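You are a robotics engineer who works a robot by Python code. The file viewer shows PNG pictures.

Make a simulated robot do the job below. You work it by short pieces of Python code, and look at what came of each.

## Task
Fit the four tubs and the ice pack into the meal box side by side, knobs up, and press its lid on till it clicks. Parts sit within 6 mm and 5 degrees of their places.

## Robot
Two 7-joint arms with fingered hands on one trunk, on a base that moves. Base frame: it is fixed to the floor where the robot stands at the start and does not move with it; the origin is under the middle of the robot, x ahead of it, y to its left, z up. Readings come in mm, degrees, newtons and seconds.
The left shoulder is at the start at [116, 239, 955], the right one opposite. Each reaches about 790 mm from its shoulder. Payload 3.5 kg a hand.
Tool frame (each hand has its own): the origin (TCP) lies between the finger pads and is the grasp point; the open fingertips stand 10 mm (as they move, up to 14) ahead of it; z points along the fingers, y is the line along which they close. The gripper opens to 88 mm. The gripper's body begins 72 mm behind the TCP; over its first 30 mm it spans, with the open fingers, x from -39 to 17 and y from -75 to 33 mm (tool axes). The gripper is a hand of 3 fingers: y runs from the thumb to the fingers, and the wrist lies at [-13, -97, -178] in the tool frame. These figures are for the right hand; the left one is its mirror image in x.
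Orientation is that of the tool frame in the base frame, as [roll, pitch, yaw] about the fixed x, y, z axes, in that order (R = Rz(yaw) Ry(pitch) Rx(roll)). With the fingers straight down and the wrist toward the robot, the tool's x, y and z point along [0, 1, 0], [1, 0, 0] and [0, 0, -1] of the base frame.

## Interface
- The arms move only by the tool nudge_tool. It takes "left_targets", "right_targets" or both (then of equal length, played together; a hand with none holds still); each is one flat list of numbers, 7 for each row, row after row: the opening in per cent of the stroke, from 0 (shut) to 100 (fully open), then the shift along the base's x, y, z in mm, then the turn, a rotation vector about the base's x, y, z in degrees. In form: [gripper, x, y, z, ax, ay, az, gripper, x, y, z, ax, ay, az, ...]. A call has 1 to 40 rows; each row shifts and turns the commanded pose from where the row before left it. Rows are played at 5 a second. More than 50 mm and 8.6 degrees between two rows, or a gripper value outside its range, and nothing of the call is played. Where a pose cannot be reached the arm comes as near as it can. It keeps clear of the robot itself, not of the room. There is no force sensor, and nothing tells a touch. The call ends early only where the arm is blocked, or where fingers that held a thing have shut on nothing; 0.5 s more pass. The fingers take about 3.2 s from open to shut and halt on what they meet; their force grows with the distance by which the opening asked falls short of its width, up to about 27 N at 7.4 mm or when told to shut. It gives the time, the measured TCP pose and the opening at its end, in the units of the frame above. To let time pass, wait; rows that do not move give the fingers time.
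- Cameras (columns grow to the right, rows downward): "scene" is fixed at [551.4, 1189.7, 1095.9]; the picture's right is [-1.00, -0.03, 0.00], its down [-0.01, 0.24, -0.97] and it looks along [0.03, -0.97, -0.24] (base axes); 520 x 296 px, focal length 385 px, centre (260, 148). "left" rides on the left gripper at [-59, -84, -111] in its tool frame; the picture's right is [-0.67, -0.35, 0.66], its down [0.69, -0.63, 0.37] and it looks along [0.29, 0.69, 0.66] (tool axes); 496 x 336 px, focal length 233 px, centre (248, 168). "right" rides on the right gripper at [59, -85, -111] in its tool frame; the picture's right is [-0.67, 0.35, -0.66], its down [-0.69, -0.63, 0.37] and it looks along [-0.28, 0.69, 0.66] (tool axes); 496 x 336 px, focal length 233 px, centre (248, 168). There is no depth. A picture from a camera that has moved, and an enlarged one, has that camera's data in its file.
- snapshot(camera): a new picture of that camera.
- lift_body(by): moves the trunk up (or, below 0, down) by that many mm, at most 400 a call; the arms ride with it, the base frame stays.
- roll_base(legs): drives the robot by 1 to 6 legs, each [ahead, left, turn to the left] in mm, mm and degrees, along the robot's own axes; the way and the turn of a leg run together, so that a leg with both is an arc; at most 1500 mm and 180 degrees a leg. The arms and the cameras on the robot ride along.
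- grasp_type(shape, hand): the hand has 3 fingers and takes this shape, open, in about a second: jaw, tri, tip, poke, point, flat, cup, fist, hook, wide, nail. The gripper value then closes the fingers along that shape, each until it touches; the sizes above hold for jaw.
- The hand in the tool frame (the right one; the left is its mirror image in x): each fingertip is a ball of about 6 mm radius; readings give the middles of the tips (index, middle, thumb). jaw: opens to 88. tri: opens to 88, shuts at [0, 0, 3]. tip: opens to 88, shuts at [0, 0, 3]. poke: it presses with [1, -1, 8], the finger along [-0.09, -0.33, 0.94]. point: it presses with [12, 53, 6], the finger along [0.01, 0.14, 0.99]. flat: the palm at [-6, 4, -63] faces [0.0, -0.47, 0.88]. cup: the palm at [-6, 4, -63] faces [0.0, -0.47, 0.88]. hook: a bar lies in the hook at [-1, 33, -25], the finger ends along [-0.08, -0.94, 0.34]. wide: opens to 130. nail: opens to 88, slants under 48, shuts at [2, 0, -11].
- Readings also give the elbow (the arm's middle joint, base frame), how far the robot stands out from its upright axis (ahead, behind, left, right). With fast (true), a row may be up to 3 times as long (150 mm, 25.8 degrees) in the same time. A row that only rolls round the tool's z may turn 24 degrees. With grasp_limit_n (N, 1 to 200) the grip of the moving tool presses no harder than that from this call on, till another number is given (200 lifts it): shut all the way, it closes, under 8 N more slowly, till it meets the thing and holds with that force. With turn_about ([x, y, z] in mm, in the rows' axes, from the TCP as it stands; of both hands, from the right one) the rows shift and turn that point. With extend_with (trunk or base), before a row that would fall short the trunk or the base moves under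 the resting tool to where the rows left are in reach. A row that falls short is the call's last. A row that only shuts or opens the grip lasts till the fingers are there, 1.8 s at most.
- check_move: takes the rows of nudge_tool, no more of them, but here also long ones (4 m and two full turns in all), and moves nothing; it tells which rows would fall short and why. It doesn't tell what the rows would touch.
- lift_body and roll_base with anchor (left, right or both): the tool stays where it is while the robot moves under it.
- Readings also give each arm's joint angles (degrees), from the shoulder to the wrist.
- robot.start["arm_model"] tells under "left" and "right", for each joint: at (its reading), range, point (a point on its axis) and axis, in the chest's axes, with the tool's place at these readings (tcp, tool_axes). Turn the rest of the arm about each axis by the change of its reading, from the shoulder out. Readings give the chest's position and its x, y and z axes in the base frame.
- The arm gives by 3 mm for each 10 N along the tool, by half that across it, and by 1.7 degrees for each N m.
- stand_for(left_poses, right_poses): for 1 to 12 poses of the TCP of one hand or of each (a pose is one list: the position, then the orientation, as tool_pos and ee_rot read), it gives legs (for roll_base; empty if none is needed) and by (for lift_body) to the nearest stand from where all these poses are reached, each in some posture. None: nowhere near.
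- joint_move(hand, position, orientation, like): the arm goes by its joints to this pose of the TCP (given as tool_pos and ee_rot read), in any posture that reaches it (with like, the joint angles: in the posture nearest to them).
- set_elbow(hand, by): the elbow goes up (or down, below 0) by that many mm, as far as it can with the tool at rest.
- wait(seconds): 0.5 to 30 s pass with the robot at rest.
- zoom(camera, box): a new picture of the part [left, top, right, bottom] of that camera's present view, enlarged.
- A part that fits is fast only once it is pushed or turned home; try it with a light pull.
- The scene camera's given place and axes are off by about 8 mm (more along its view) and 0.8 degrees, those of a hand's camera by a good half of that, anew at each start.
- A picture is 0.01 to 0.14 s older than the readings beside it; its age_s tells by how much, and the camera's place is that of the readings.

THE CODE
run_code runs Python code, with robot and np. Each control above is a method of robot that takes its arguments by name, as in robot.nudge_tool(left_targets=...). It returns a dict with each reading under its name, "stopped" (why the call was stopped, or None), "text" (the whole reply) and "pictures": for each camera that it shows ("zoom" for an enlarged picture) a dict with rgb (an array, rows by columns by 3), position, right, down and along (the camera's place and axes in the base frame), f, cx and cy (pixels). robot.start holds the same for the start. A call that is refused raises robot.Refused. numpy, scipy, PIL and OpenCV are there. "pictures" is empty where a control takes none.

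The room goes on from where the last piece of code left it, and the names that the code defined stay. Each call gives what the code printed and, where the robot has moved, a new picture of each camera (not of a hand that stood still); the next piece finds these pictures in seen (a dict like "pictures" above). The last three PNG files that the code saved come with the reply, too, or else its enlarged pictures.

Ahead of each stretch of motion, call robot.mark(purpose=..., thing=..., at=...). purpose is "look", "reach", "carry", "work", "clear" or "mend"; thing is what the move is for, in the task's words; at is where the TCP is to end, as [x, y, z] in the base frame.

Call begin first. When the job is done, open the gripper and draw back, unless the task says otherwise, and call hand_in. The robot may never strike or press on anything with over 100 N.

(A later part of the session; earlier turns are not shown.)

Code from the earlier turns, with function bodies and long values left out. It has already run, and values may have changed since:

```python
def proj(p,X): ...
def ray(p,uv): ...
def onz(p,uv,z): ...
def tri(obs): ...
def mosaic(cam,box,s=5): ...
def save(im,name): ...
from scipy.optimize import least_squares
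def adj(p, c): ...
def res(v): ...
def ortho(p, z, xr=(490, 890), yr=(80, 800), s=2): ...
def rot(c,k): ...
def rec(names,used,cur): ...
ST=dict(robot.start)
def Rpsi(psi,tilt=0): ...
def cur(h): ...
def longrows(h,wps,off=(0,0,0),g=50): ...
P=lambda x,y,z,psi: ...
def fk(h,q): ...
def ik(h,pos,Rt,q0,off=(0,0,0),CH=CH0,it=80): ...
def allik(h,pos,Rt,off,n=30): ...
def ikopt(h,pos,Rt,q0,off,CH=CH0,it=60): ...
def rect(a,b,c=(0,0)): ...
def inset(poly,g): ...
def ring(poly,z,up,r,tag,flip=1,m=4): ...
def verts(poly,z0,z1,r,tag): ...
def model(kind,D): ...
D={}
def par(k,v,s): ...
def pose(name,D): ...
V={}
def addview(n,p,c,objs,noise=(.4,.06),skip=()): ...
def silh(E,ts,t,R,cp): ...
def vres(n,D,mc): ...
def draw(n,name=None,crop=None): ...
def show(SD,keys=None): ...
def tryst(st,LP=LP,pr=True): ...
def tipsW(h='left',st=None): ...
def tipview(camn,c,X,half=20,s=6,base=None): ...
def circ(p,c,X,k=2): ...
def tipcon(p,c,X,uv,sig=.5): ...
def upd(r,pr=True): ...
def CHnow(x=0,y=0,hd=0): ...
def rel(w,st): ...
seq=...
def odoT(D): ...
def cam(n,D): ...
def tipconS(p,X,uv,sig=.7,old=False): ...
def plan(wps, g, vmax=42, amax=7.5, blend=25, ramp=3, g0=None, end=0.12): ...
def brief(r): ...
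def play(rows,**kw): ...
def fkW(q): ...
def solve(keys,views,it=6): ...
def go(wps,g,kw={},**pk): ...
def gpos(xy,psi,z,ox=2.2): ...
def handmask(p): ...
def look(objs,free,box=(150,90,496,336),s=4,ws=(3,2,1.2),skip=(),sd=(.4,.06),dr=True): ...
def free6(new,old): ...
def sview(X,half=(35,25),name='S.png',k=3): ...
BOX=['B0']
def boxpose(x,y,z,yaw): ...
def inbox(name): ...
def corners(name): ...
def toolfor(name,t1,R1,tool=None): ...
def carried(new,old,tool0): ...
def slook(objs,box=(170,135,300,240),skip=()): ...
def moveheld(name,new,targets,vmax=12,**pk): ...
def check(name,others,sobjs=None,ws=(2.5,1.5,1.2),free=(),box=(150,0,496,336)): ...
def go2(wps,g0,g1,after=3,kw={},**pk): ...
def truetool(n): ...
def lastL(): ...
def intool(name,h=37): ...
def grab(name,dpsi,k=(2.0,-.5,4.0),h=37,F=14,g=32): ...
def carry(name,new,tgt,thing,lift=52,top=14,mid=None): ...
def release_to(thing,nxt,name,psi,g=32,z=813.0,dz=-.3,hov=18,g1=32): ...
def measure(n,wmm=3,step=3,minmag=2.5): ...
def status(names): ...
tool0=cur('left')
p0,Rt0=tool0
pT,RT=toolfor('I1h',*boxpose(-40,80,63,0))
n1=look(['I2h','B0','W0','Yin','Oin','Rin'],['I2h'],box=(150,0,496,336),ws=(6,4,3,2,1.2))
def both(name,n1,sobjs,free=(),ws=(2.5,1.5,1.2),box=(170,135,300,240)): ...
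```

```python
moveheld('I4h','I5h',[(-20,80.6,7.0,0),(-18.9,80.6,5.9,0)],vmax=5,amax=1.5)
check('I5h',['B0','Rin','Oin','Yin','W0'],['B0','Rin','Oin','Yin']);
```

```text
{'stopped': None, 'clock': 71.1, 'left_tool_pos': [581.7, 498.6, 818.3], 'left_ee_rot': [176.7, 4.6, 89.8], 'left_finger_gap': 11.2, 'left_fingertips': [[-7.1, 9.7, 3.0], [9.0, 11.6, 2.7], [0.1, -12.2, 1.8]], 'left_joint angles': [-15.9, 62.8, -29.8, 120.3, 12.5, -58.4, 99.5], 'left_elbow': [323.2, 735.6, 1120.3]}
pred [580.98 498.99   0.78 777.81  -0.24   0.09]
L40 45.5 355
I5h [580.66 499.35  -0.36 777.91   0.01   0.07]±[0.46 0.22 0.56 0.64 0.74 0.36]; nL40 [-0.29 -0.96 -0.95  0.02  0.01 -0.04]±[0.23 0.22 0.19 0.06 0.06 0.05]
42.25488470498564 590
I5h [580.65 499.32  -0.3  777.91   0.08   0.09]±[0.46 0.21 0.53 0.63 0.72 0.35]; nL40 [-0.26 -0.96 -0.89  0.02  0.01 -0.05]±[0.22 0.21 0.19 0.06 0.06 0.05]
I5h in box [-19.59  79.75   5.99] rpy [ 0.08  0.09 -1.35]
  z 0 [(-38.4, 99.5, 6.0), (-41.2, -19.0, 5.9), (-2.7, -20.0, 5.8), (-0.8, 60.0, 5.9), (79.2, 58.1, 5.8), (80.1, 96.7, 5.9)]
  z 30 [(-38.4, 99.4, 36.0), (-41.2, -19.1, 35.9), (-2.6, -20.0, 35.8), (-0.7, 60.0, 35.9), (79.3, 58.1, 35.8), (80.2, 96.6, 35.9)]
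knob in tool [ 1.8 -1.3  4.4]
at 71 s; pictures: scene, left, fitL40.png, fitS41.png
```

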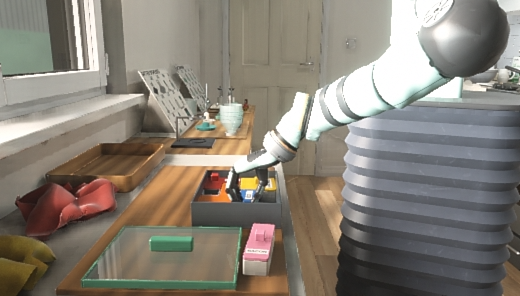

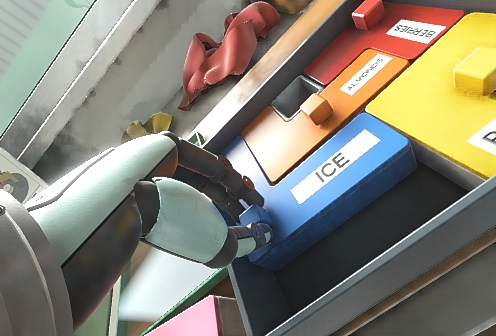

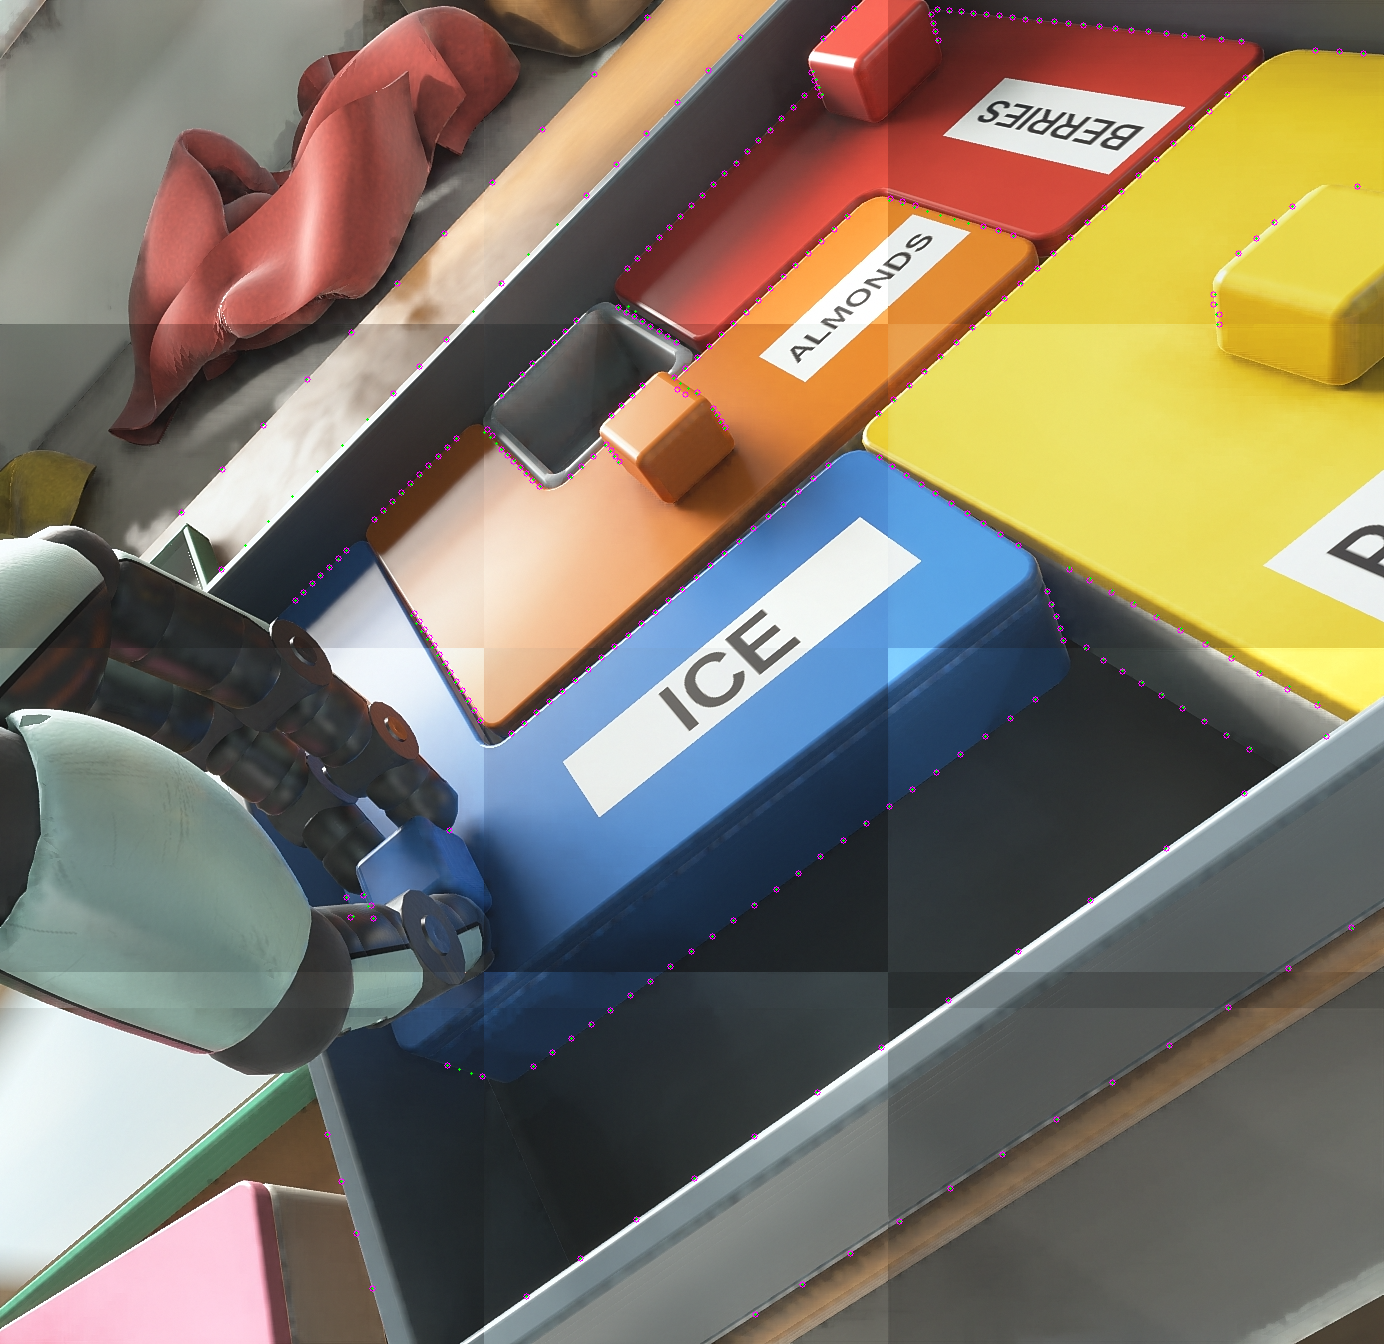

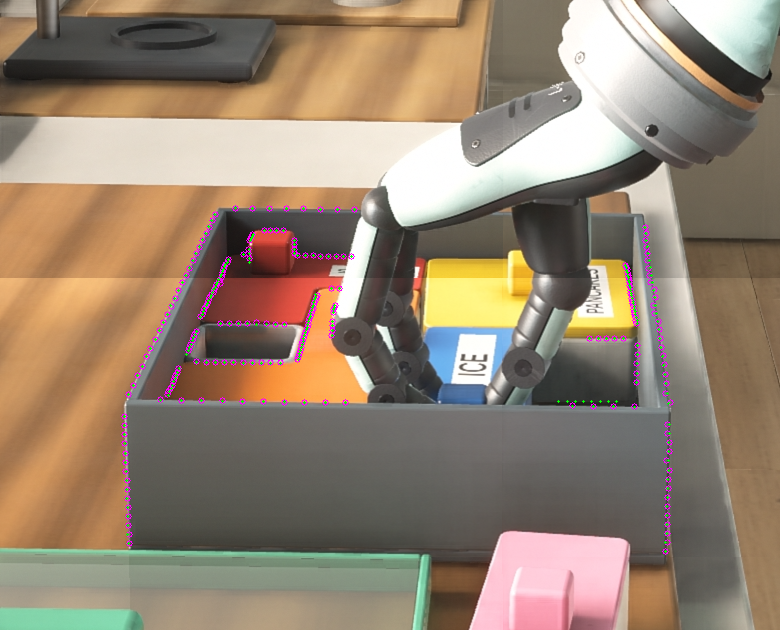

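```python
moveheld('I5h','I6h',[(-19.0,80.5,6.3,.3)],vmax=2,amax=1.5)
check('I6h',['B0','Rin','Oin','Yin','W0'],['B0','Rin','Oin','Yin'],free=['Oin','Yin']);inbox('Oin');corners('Yin')
```

```text
{'stopped': None, 'clock': 72.1, 'left_tool_pos': [582.4, 500.0, 818.9], 'left_ee_rot': [176.4, 4.5, 91.8], 'left_finger_gap': 11.6, 'left_fingertips': [[-3.4, 9.3, 3.2], [7.9, 10.9, 1.8], [0.1, -12.2, 1.8]], 'left_joint angles': [-16.3, 61.5, -29.1, 120.4, 12.2, -60.4, 100.7], 'left_elbow': [321.4, 733.3, 1112.7]}
pred [581.53 500.76   1.72 778.5    0.18  -0.2 ]
L42 54.9 361
I6h [581.21 500.8    1.25 778.07   0.08   0.05]±[0.39 0.21 0.55 0.59 0.72 0.36]; nL42 [-0.38 -1.    0.28 -0.05  0.02 -0.05]±[0.23 0.22 0.19 0.06 0.06 0.06]
28.662103001636204 595
I6h [581.34 500.74   1.24 777.95   0.1    0.02]±[0.34 0.23 0.38 0.56 0.6  0.36]; nL42 [-0.32 -0.96  0.4  -0.01  0.02 -0.03]±[0.25 0.25 0.18 0.06 0.06 0.05]; Oin [622.83 419.05   0.98]±[0.12 0.17 0.18]; Yin [563.1  358.83   2.53]±[0.13 0.2  0.26]
I6h in box [-18.88  81.16   6.03] rpy [0.1  0.02 0.19]
  z 0 [(-38.2, 100.4, 6.1), (-37.8, -18.2, 5.9), (0.7, -18.1, 5.9), (0.5, 61.9, 6.0), (80.5, 62.2, 6.0), (80.3, 100.8, 6.0)]
  z 30 [(-38.2, 100.3, 36.1), (-37.8, -18.2, 35.9), (0.7, -18.1, 35.9), (0.5, 61.9, 36.0), (80.5, 62.2, 36.0), (80.3, 100.7, 36.0)]
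knob in tool [ 1.4 -2.2  4. ]
Oin in box [21.11 -1.28  6.  ] rpy [ 0.    0.   -0.07]
Yin in box [-39.71 -60.39   6.  ] rpy [0.   0.   1.48]
  z 0 [(-80.0, -22.1, 6.0), (-78.0, -100.7, 6.0), (0.6, -98.6, 6.0), (-1.5, -20.1, 6.0)]
  z 30 [(-80.0, -22.1, 36.0), (-78.0, -100.7, 36.0), (0.6, -98.6, 36.0), (-1.5, -20.1, 36.0)]
at 72 s; pictures: scene, fitL42.png, fitS43.png
```

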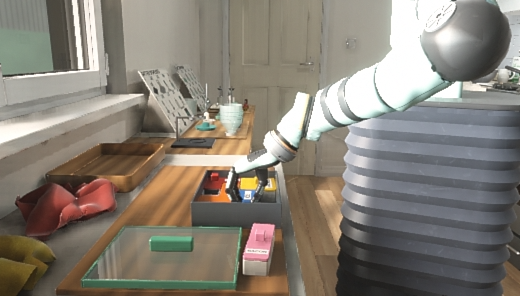

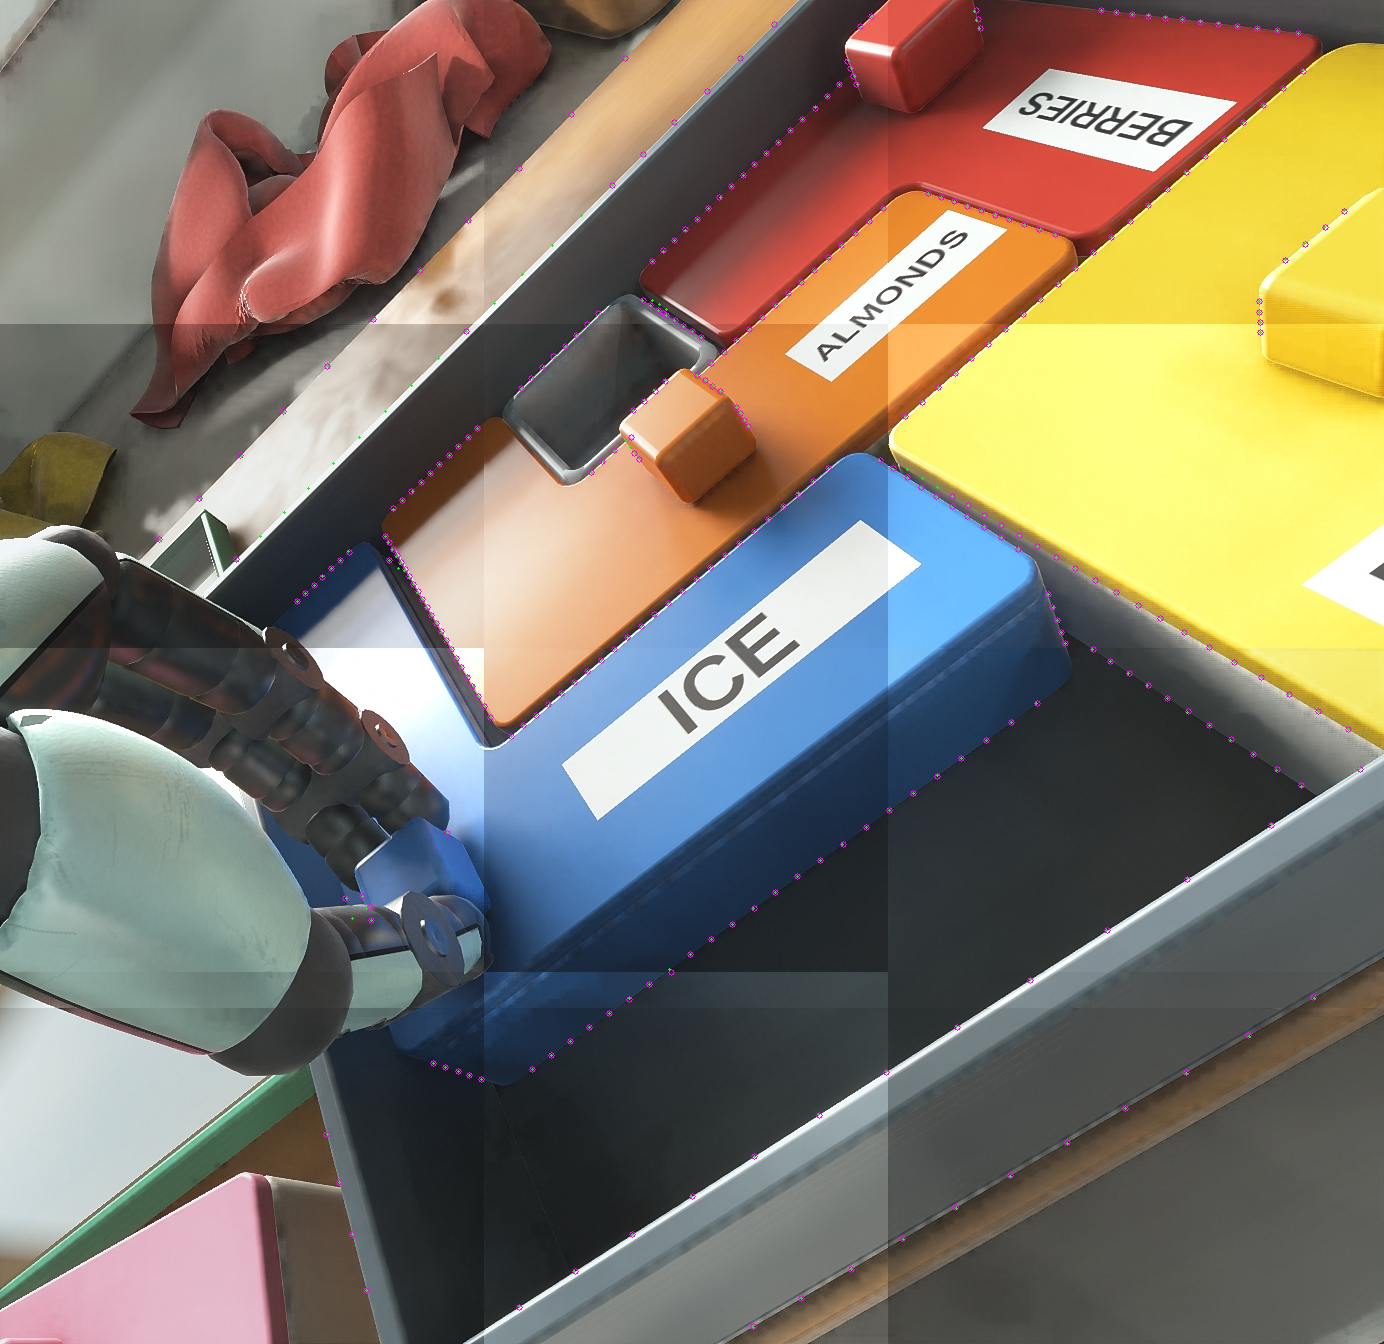

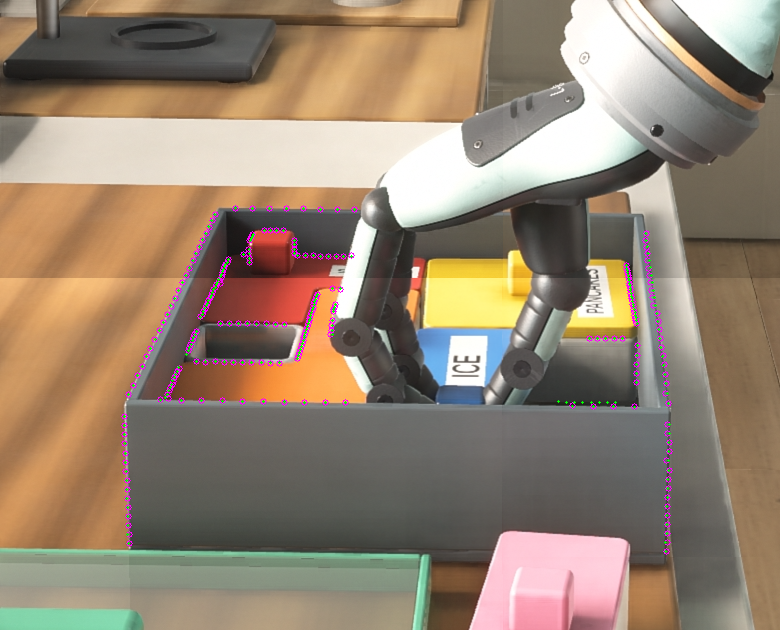

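```python
release_to('ice pack','bacon tub','P0',D['P0'][2]-90,g=30,dz=0)
par('Iin',D['I6h'][:3],[2,2,2])
look(['P0','B0','W0','D0'],[],box=(150,0,496,336));print(intool('P0'))
status(['Rin','Oin','Yin','Iin']);
```

```text
{'stopped': None, 'clock': 73.5, 'left_tool_pos': [582.5, 500.0, 818.7], 'left_ee_rot': [176.4, 4.5, 91.8], 'left_finger_gap': 27.3, 'left_fingertips': [[-5.7, 18.9, 3.2], [9.5, 19.5, 2.9], [-0.4, -20.7, 2.7]], 'left_joint angles': [-16.2, 61.5, -29.1, 120.3, 12.3, -60.4, 100.6], 'left_elbow': [321.4, 733.3, 1112.7]}
{'stopped': None, 'clock': 77.5, 'left_tool_pos': [550.8, 619.9, 831.5], 'left_ee_rot': [-179.8, 0.2, -5.8], 'left_finger_gap': 28.8, 'left_fingertips': [[-5.1, 20.4, 3.2], [8.6, 20.2, 3.1], [0.9, -21.1, 1.3]], 'left_joint angles': [1.6, 89.9, -52.7, 90.6, -45.0, 49.3, 46.0], 'left_elbow': [401.8, 749.0, 1243.3]}
L44 12.0 231
nL44 [-0.12  0.93  0.17 -0.06  0.    0.03]±[0.23 0.24 0.22 0.05 0.05 0.05]
[ 0.94424144 -0.06913902 22.17249852]
Rin [ 663.48  340.34 -179.76]±[0.2  0.57 0.43]; Oin [622.92 419.45   0.94]±[0.13 0.48 0.26]; Yin [563.15 358.5    2.47]±[0.14 1.47 0.33]; Iin [581.2  501.01   0.98]±[0.31 1.05 0.3 ]
Rin in box [ 60.31 -80.72   6.  ] rpy [  0.     0.   179.19]
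  z 0 [(79.3, -100.3, 6.0), (80.4, -21.7, 6.0), (41.9, -21.2, 6.0), (41.3, -61.2, 6.0), (1.3, -60.6, 6.0), (0.8, -99.1, 6.0)]
  z 30 [(79.3, -100.3, 36.0), (80.4, -21.7, 36.0), (41.9, -21.2, 36.0), (41.3, -61.2, 36.0), (1.3, -60.6, 36.0), (0.8, -99.1, 36.0)]
Oin in box [21.21 -0.88  6.  ] rpy [ 0.    0.   -0.11]
  z 0 [(2.0, 58.4, 6.0), (1.8, -60.1, 6.0), (40.4, -60.2, 6.0), (40.5, 19.8, 6.0), (80.5, 19.7, 6.0), (80.6, 58.3, 6.0)]
  z 30 [(2.0, 58.4, 36.0), (1.8, -60.1, 36.0), (40.4, -60.2, 36.0), (40.5, 19.8, 36.0), (80.5, 19.7, 36.0), (80.6, 58.3, 36.0)]
Yin in box [-39.66 -60.73   6.  ] rpy [0.   0.   1.43]
  z 0 [(-79.9, -22.4, 6.0), (-77.9, -101.0, 6.0), (0.6, -99.0, 6.0), (-1.4, -20.5, 6.0)]
  z 30 [(-79.9, -22.4, 36.0), (-77.9, -101.0, 36.0), (0.6, -99.0, 36.0), (-1.4, -20.5, 36.0)]
Iin in box [-19.02  81.43   6.  ] rpy [ 0.    0.   -0.07]
  z 0 [(-38.3, 100.7, 6.0), (-38.4, -17.8, 6.0), (0.1, -17.9, 6.0), (0.2, 62.1, 6.0), (80.2, 62.0, 6.0), (80.3, 100.6, 6.0)]
  z 30 [(-38.3, 100.7, 36.0), (-38.4, -17.8, 36.0), (0.1, -17.9, 36.0), (0.2, 62.1, 36.0), (80.2, 62.0, 36.0), (80.3, 100.6, 36.0)]
at 78 s; pictures: scene, left, fitL44.png, fitS45.png
```

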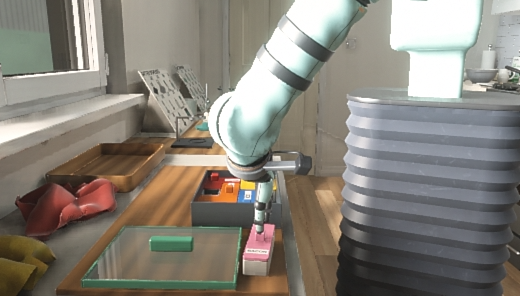

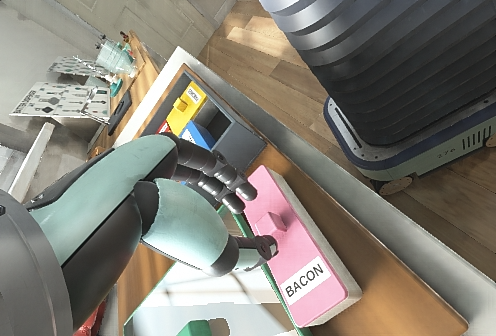

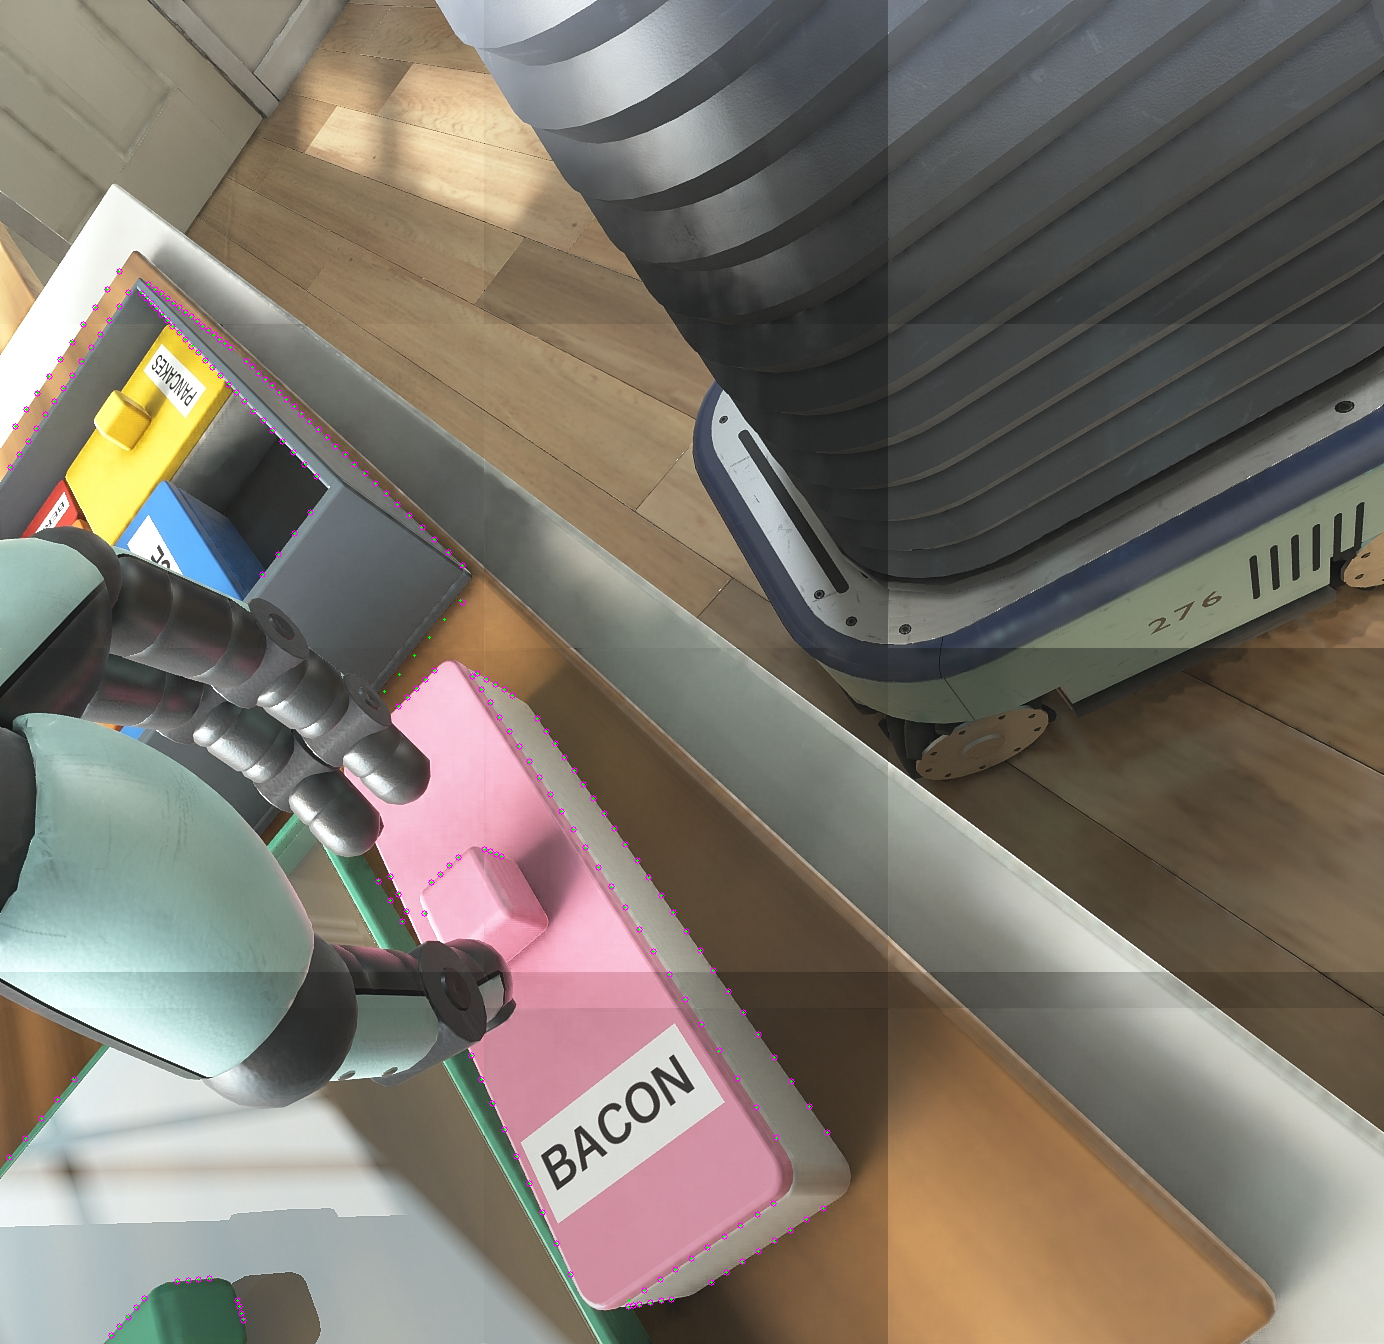

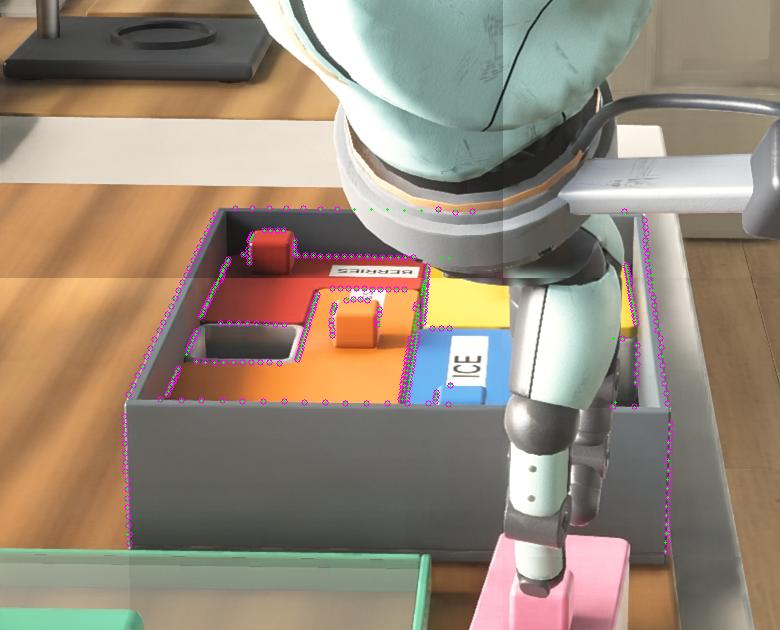

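```python
print(robot.check_move(left_targets=longrows('left',[(p,Rpsi(a)) for p,a in seq[25:]]))['text'])
grab('P0',-90,k=(2.0,-1.0,3.8),F=14);assert 8<ST['left_finger_gap']<17
free6('P0h','P0');look(['P0h','W0','B0','D0'],['P0h'],box=(150,0,496,336),dr=False);k=intool('P0h');print(k)
assert abs(k[0]-2)<2.5 and abs(D['P0h'][2]-D['P0'][2])<3
carry('P0h','P1h',(-59.2,39.5,61,0),'bacon tub',lift=56)
check('P1h',['B0','Iin','Yin','Oin','W0'],['B0','Rin','Oin','Yin','Iin']);
```

```text
every row is in reach
left fingertips at the last pose, as now bent (base frame): [[623.0, 415.0, 827.0], [623.0, 429.0, 827.0], [582.0, 419.0, 828.0]]
knob in tool [ 0.9 -0.1 22.2] move [ -1.2  -0.7 -18.4]
{'stopped': None, 'clock': 80.2, 'left_tool_pos': [549.3, 619.0, 812.0], 'left_ee_rot': [-179.8, 0.1, -5.7], 'left_finger_gap': 9.2, 'left_fingertips': [[-4.7, 7.6, 1.5], [9.7, 9.6, 4.7], [-0.6, -9.6, 1.8]], 'left_joint angles': [2.3, 86.5, -53.7, 87.5, -46.4, 49.3, 45.4], 'left_elbow': [405.9, 749.4, 1225.2]}
L46 16.8 150
P0h [552.24 619.3   -5.95 774.45  -1.88   1.23]±[0.9  0.9  0.84 1.04 1.17 1.42]; nL46 [ 0.09  0.27 -0.17 -0.02 -0.03 -0.05]±[0.31 0.35 0.34 0.06 0.06 0.06]
[ 3.41678057 -1.52586246  0.55108756]
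{'stopped': None, 'clock': 82.7, 'left_tool_pos': [539.2, 456.6, 870.5], 'left_ee_rot': [-178.3, -0.9, 1.1], 'left_finger_gap': 10.5, 'left_fingertips': [[-4.2, 5.3, 2.9], [8.6, 11.2, 4.4], [0.8, -12.8, 1.6]], 'left_joint angles': [23.2, 89.8, -67.8, 120.3, -88.0, 22.8, 121.7], 'left_elbow': [441.1, 729.8, 1250.2]}
pred [542.72 458.24   0.86 833.04  -0.5    0.03]
L47 51.9 260
P1h [543.71 459.77   0.81 831.85  -0.36  -0.68]±[0.73 0.69 0.62 1.06 1.27 1.2 ]; nL47 [-0.06  1.09 -0.86 -0.04 -0.04 -0.04]±[0.3  0.31 0.23 0.06 0.06 0.05]
55.93652519079004 625
P1h [543.5  459.93   1.83 832.06   2.09  -0.88]±[0.36 0.38 0.3  0.37 0.36 0.82]; nL47 [-0.09  1.16 -0.93 -0.04 -0.03 -0.06]±[0.3  0.3  0.21 0.06 0.06 0.05]
P1h in box [-57.46  41.04  60.14] rpy [ 2.06 -0.94  0.76]
  z 0 [(-77.6, 100.0, 62.0), (-75.9, -18.4, 57.7), (-37.4, -17.9, 58.3), (-39.0, 100.5, 62.6)]
  z 30 [(-78.0, 98.9, 91.9), (-76.4, -19.5, 87.7), (-37.8, -19.0, 88.3), (-39.5, 99.4, 92.6)]
knob in tool [ 3.1 -0.5  1.8]
at 83 s; pictures: scene, left, fitL47.png, fitS48.png
```

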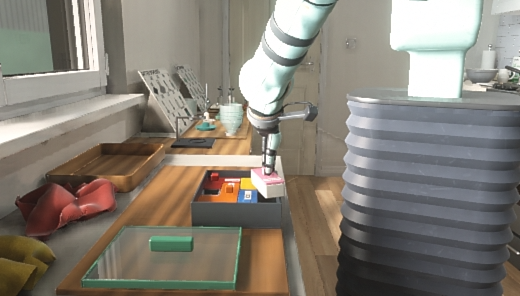

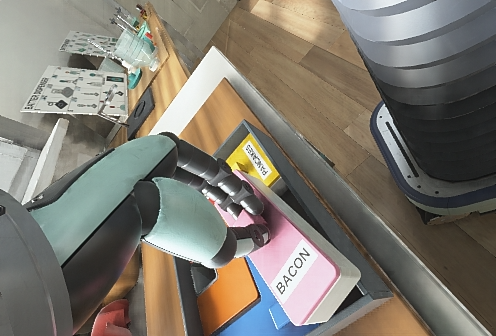

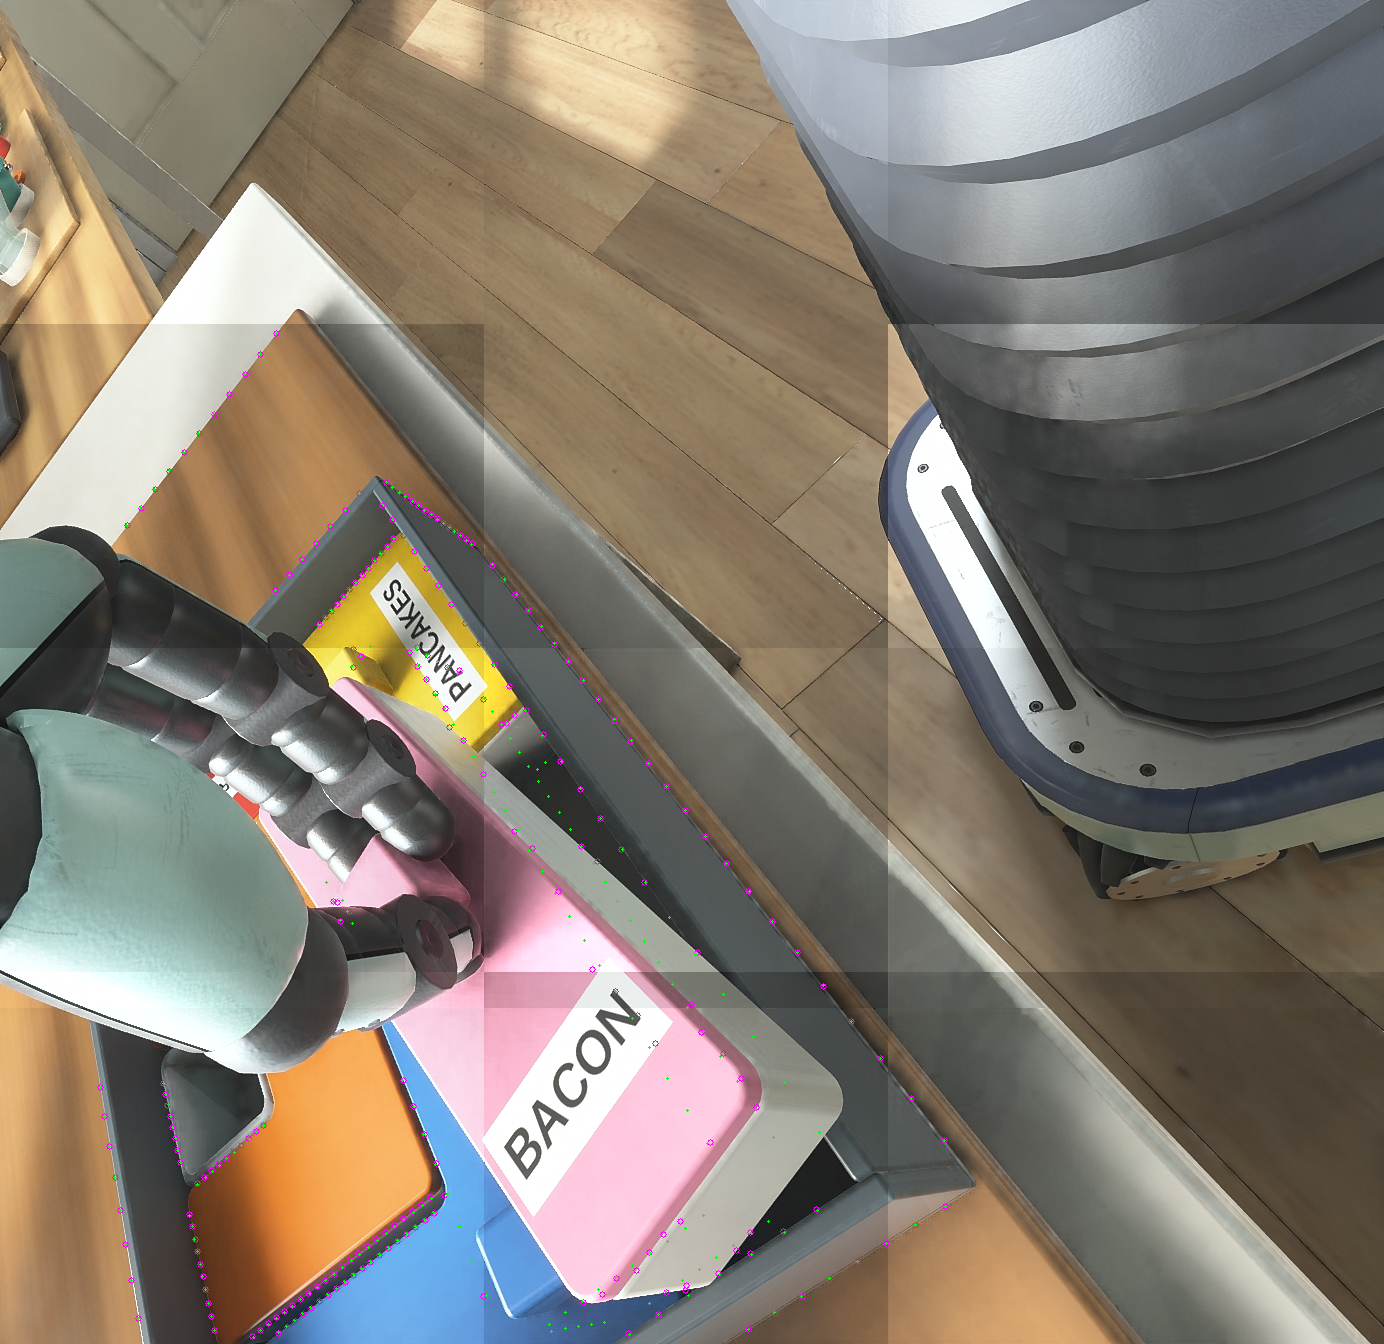

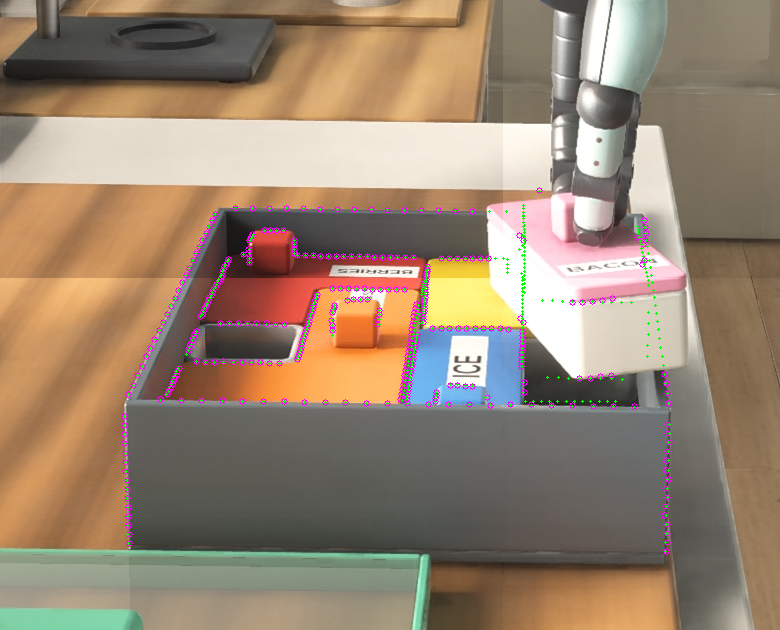

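```python
def pnp(name,n,pairs,extra=()):
    def f(v):
        D[name]=v;t,R=pose(name,D)
        return np.concatenate([proj(cam(m,D),R@np.array(X,float)+t)-uv for m,X,uv in [(n,)+tuple(p) for p in pairs]+list(extra)])
    s=least_squares(f,D[name].copy());par(name,s.x,[5,5,10,5,10,10]);print(s.x.round(1),np.abs(s.fun).max())
pnp('P1h','L47',[((-18,58,30),(752,1092)),((18,58,30),(585,1298)),((-18,-58,30),(338,680)),((-18,58,0),(843,1100))],
    [('S48',(18,58,30),(582,290)),('S48',(-18,58,30),(684,276)),('S48',(18,-58,30),(489,207)),('S48',(-18,58,0),(686,364))])
for w in(3,2,1.2):
    for n in('L47','S48'):measure(n,w)
    SD,c_,n_=solve(['P1h','nL47'],['L47','S48'])
show(SD);corners('P1h');print(intool('P1h'));draw('L47',crop=(100,450,1100,1344))
save(V['L46']['p']['rgb'][450:,100:1100],'L46.png')
sview(cur('left')[0],half=(25,25),k=3);
```

```text
[542.7 460.4  15.4 831.1   3.    2.6] 9.45586006358235
P1h [542.34 459.99  15.35 831.26   3.11   3.37]±[0.2  0.23 0.15 0.17 0.25 0.48]; nL47 [-0.03  1.1  -0.86 -0.05 -0.05 -0.06]±[0.27 0.29 0.2  0.06 0.06 0.05]
P1h in box [-58.62  41.13  59.34] rpy [ 3.89  2.43 14.38]
  z 0 [(-91.8, 93.7, 64.2), (-62.7, -21.0, 56.1), (-25.4, -11.4, 54.5), (-54.5, 103.2, 62.5)]
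  z 30 [(-90.1, 92.0, 94.1), (-61.0, -22.6, 86.0), (-23.7, -13.1, 84.4), (-52.8, 101.6, 92.5)]
[4.6324873  0.14278165 2.6917449 ]
at 83 s; pictures: fitL47.png, L46.png, S.png
```

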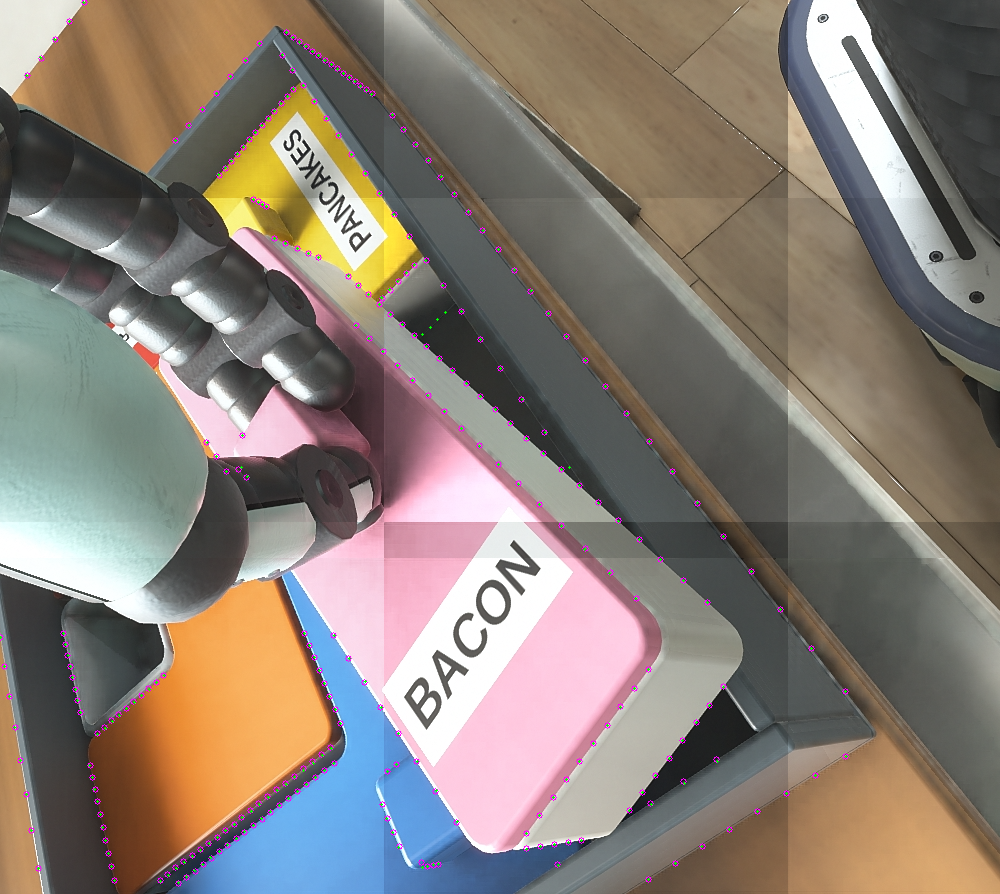

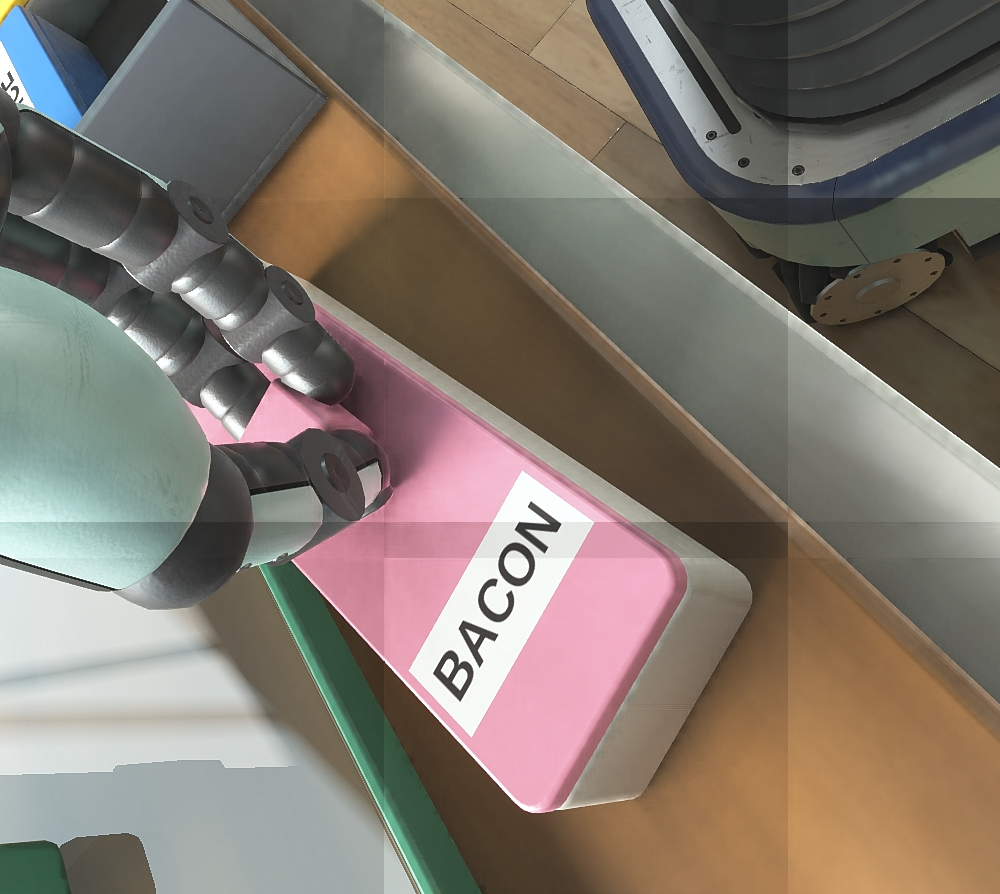

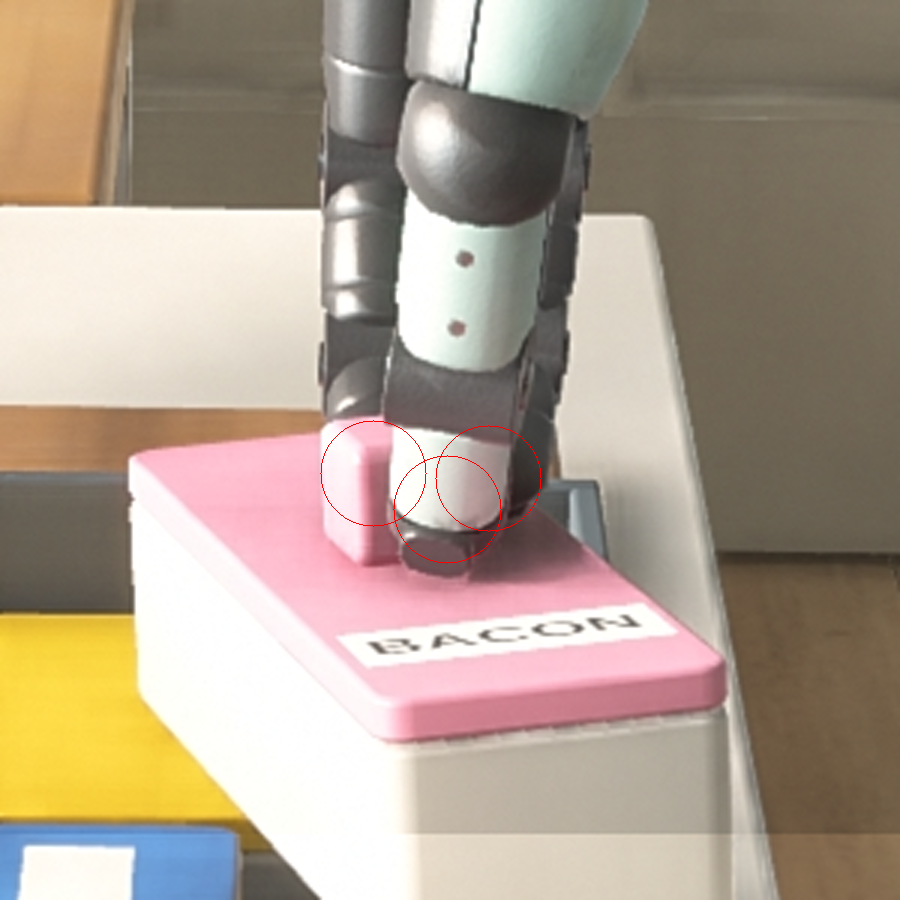

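```python
pT,_=toolfor('P1h',*boxpose(-58.8,39.8,58.5,0))
robot.mark(purpose='mend',thing='bacon tub, twisted in the grip',at=[float(x) for x in pT])
moveheld('P1h','P2h',[(-58.8,39.8,58.5,0)],vmax=8,amax=4)
check('P2h',['B0','Iin','Yin','Oin','W0'],['B0','Rin','Oin','Yin','Iin']);sview(cur('left')[0],half=(25,25),k=3);
```

```text
{'stopped': None, 'clock': 84.5, 'left_tool_pos': [535.7, 459.7, 872.0], 'left_ee_rot': [178.6, -4.4, -12.5], 'left_finger_gap': 9.0, 'left_fingertips': [[-4.4, 7.1, 2.6], [8.6, 11.2, 4.4], [1.3, -11.3, 2.4]], 'left_joint angles': [18.5, 88.6, -62.0, 116.8, -71.5, 30.6, 87.7], 'left_elbow': [432.4, 735.2, 1240.8]}
pred [541.43 459.66   1.61 832.91   0.03  -0.2 ]
L49 31.0 262
P2h [540.59 457.75   0.98 830.56  -1.42   3.16]±[0.45 0.52 0.37 0.89 0.69 0.89]; nL49 [-0.16  0.75 -0.84 -0.05 -0.04 -0.03]±[0.3  0.29 0.26 0.06 0.06 0.06]
47.12355193700602 719
P2h [541.16 458.2    1.3  830.29  -0.65  -0.3 ]±[0.2  0.28 0.15 0.39 0.39 0.46]; nL49 [-0.18  0.88 -0.79 -0.03 -0.04 -0.02]±[0.28 0.27 0.24 0.06 0.06 0.06]
P2h in box [-59.83  39.36  58.37] rpy [-0.66 -0.29  0.25]
  z 0 [(-79.4, 98.5, 57.6), (-78.8, -20.0, 59.0), (-40.3, -19.8, 59.2), (-40.8, 98.7, 57.8)]
  z 30 [(-79.5, 98.9, 87.6), (-79.0, -19.7, 89.0), (-40.5, -19.5, 89.2), (-41.0, 99.1, 87.8)]
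knob in tool [4.4 0.9 5.5]
at 85 s; pictures: scene, left, fitL49.png, fitS50.png, S.png
```

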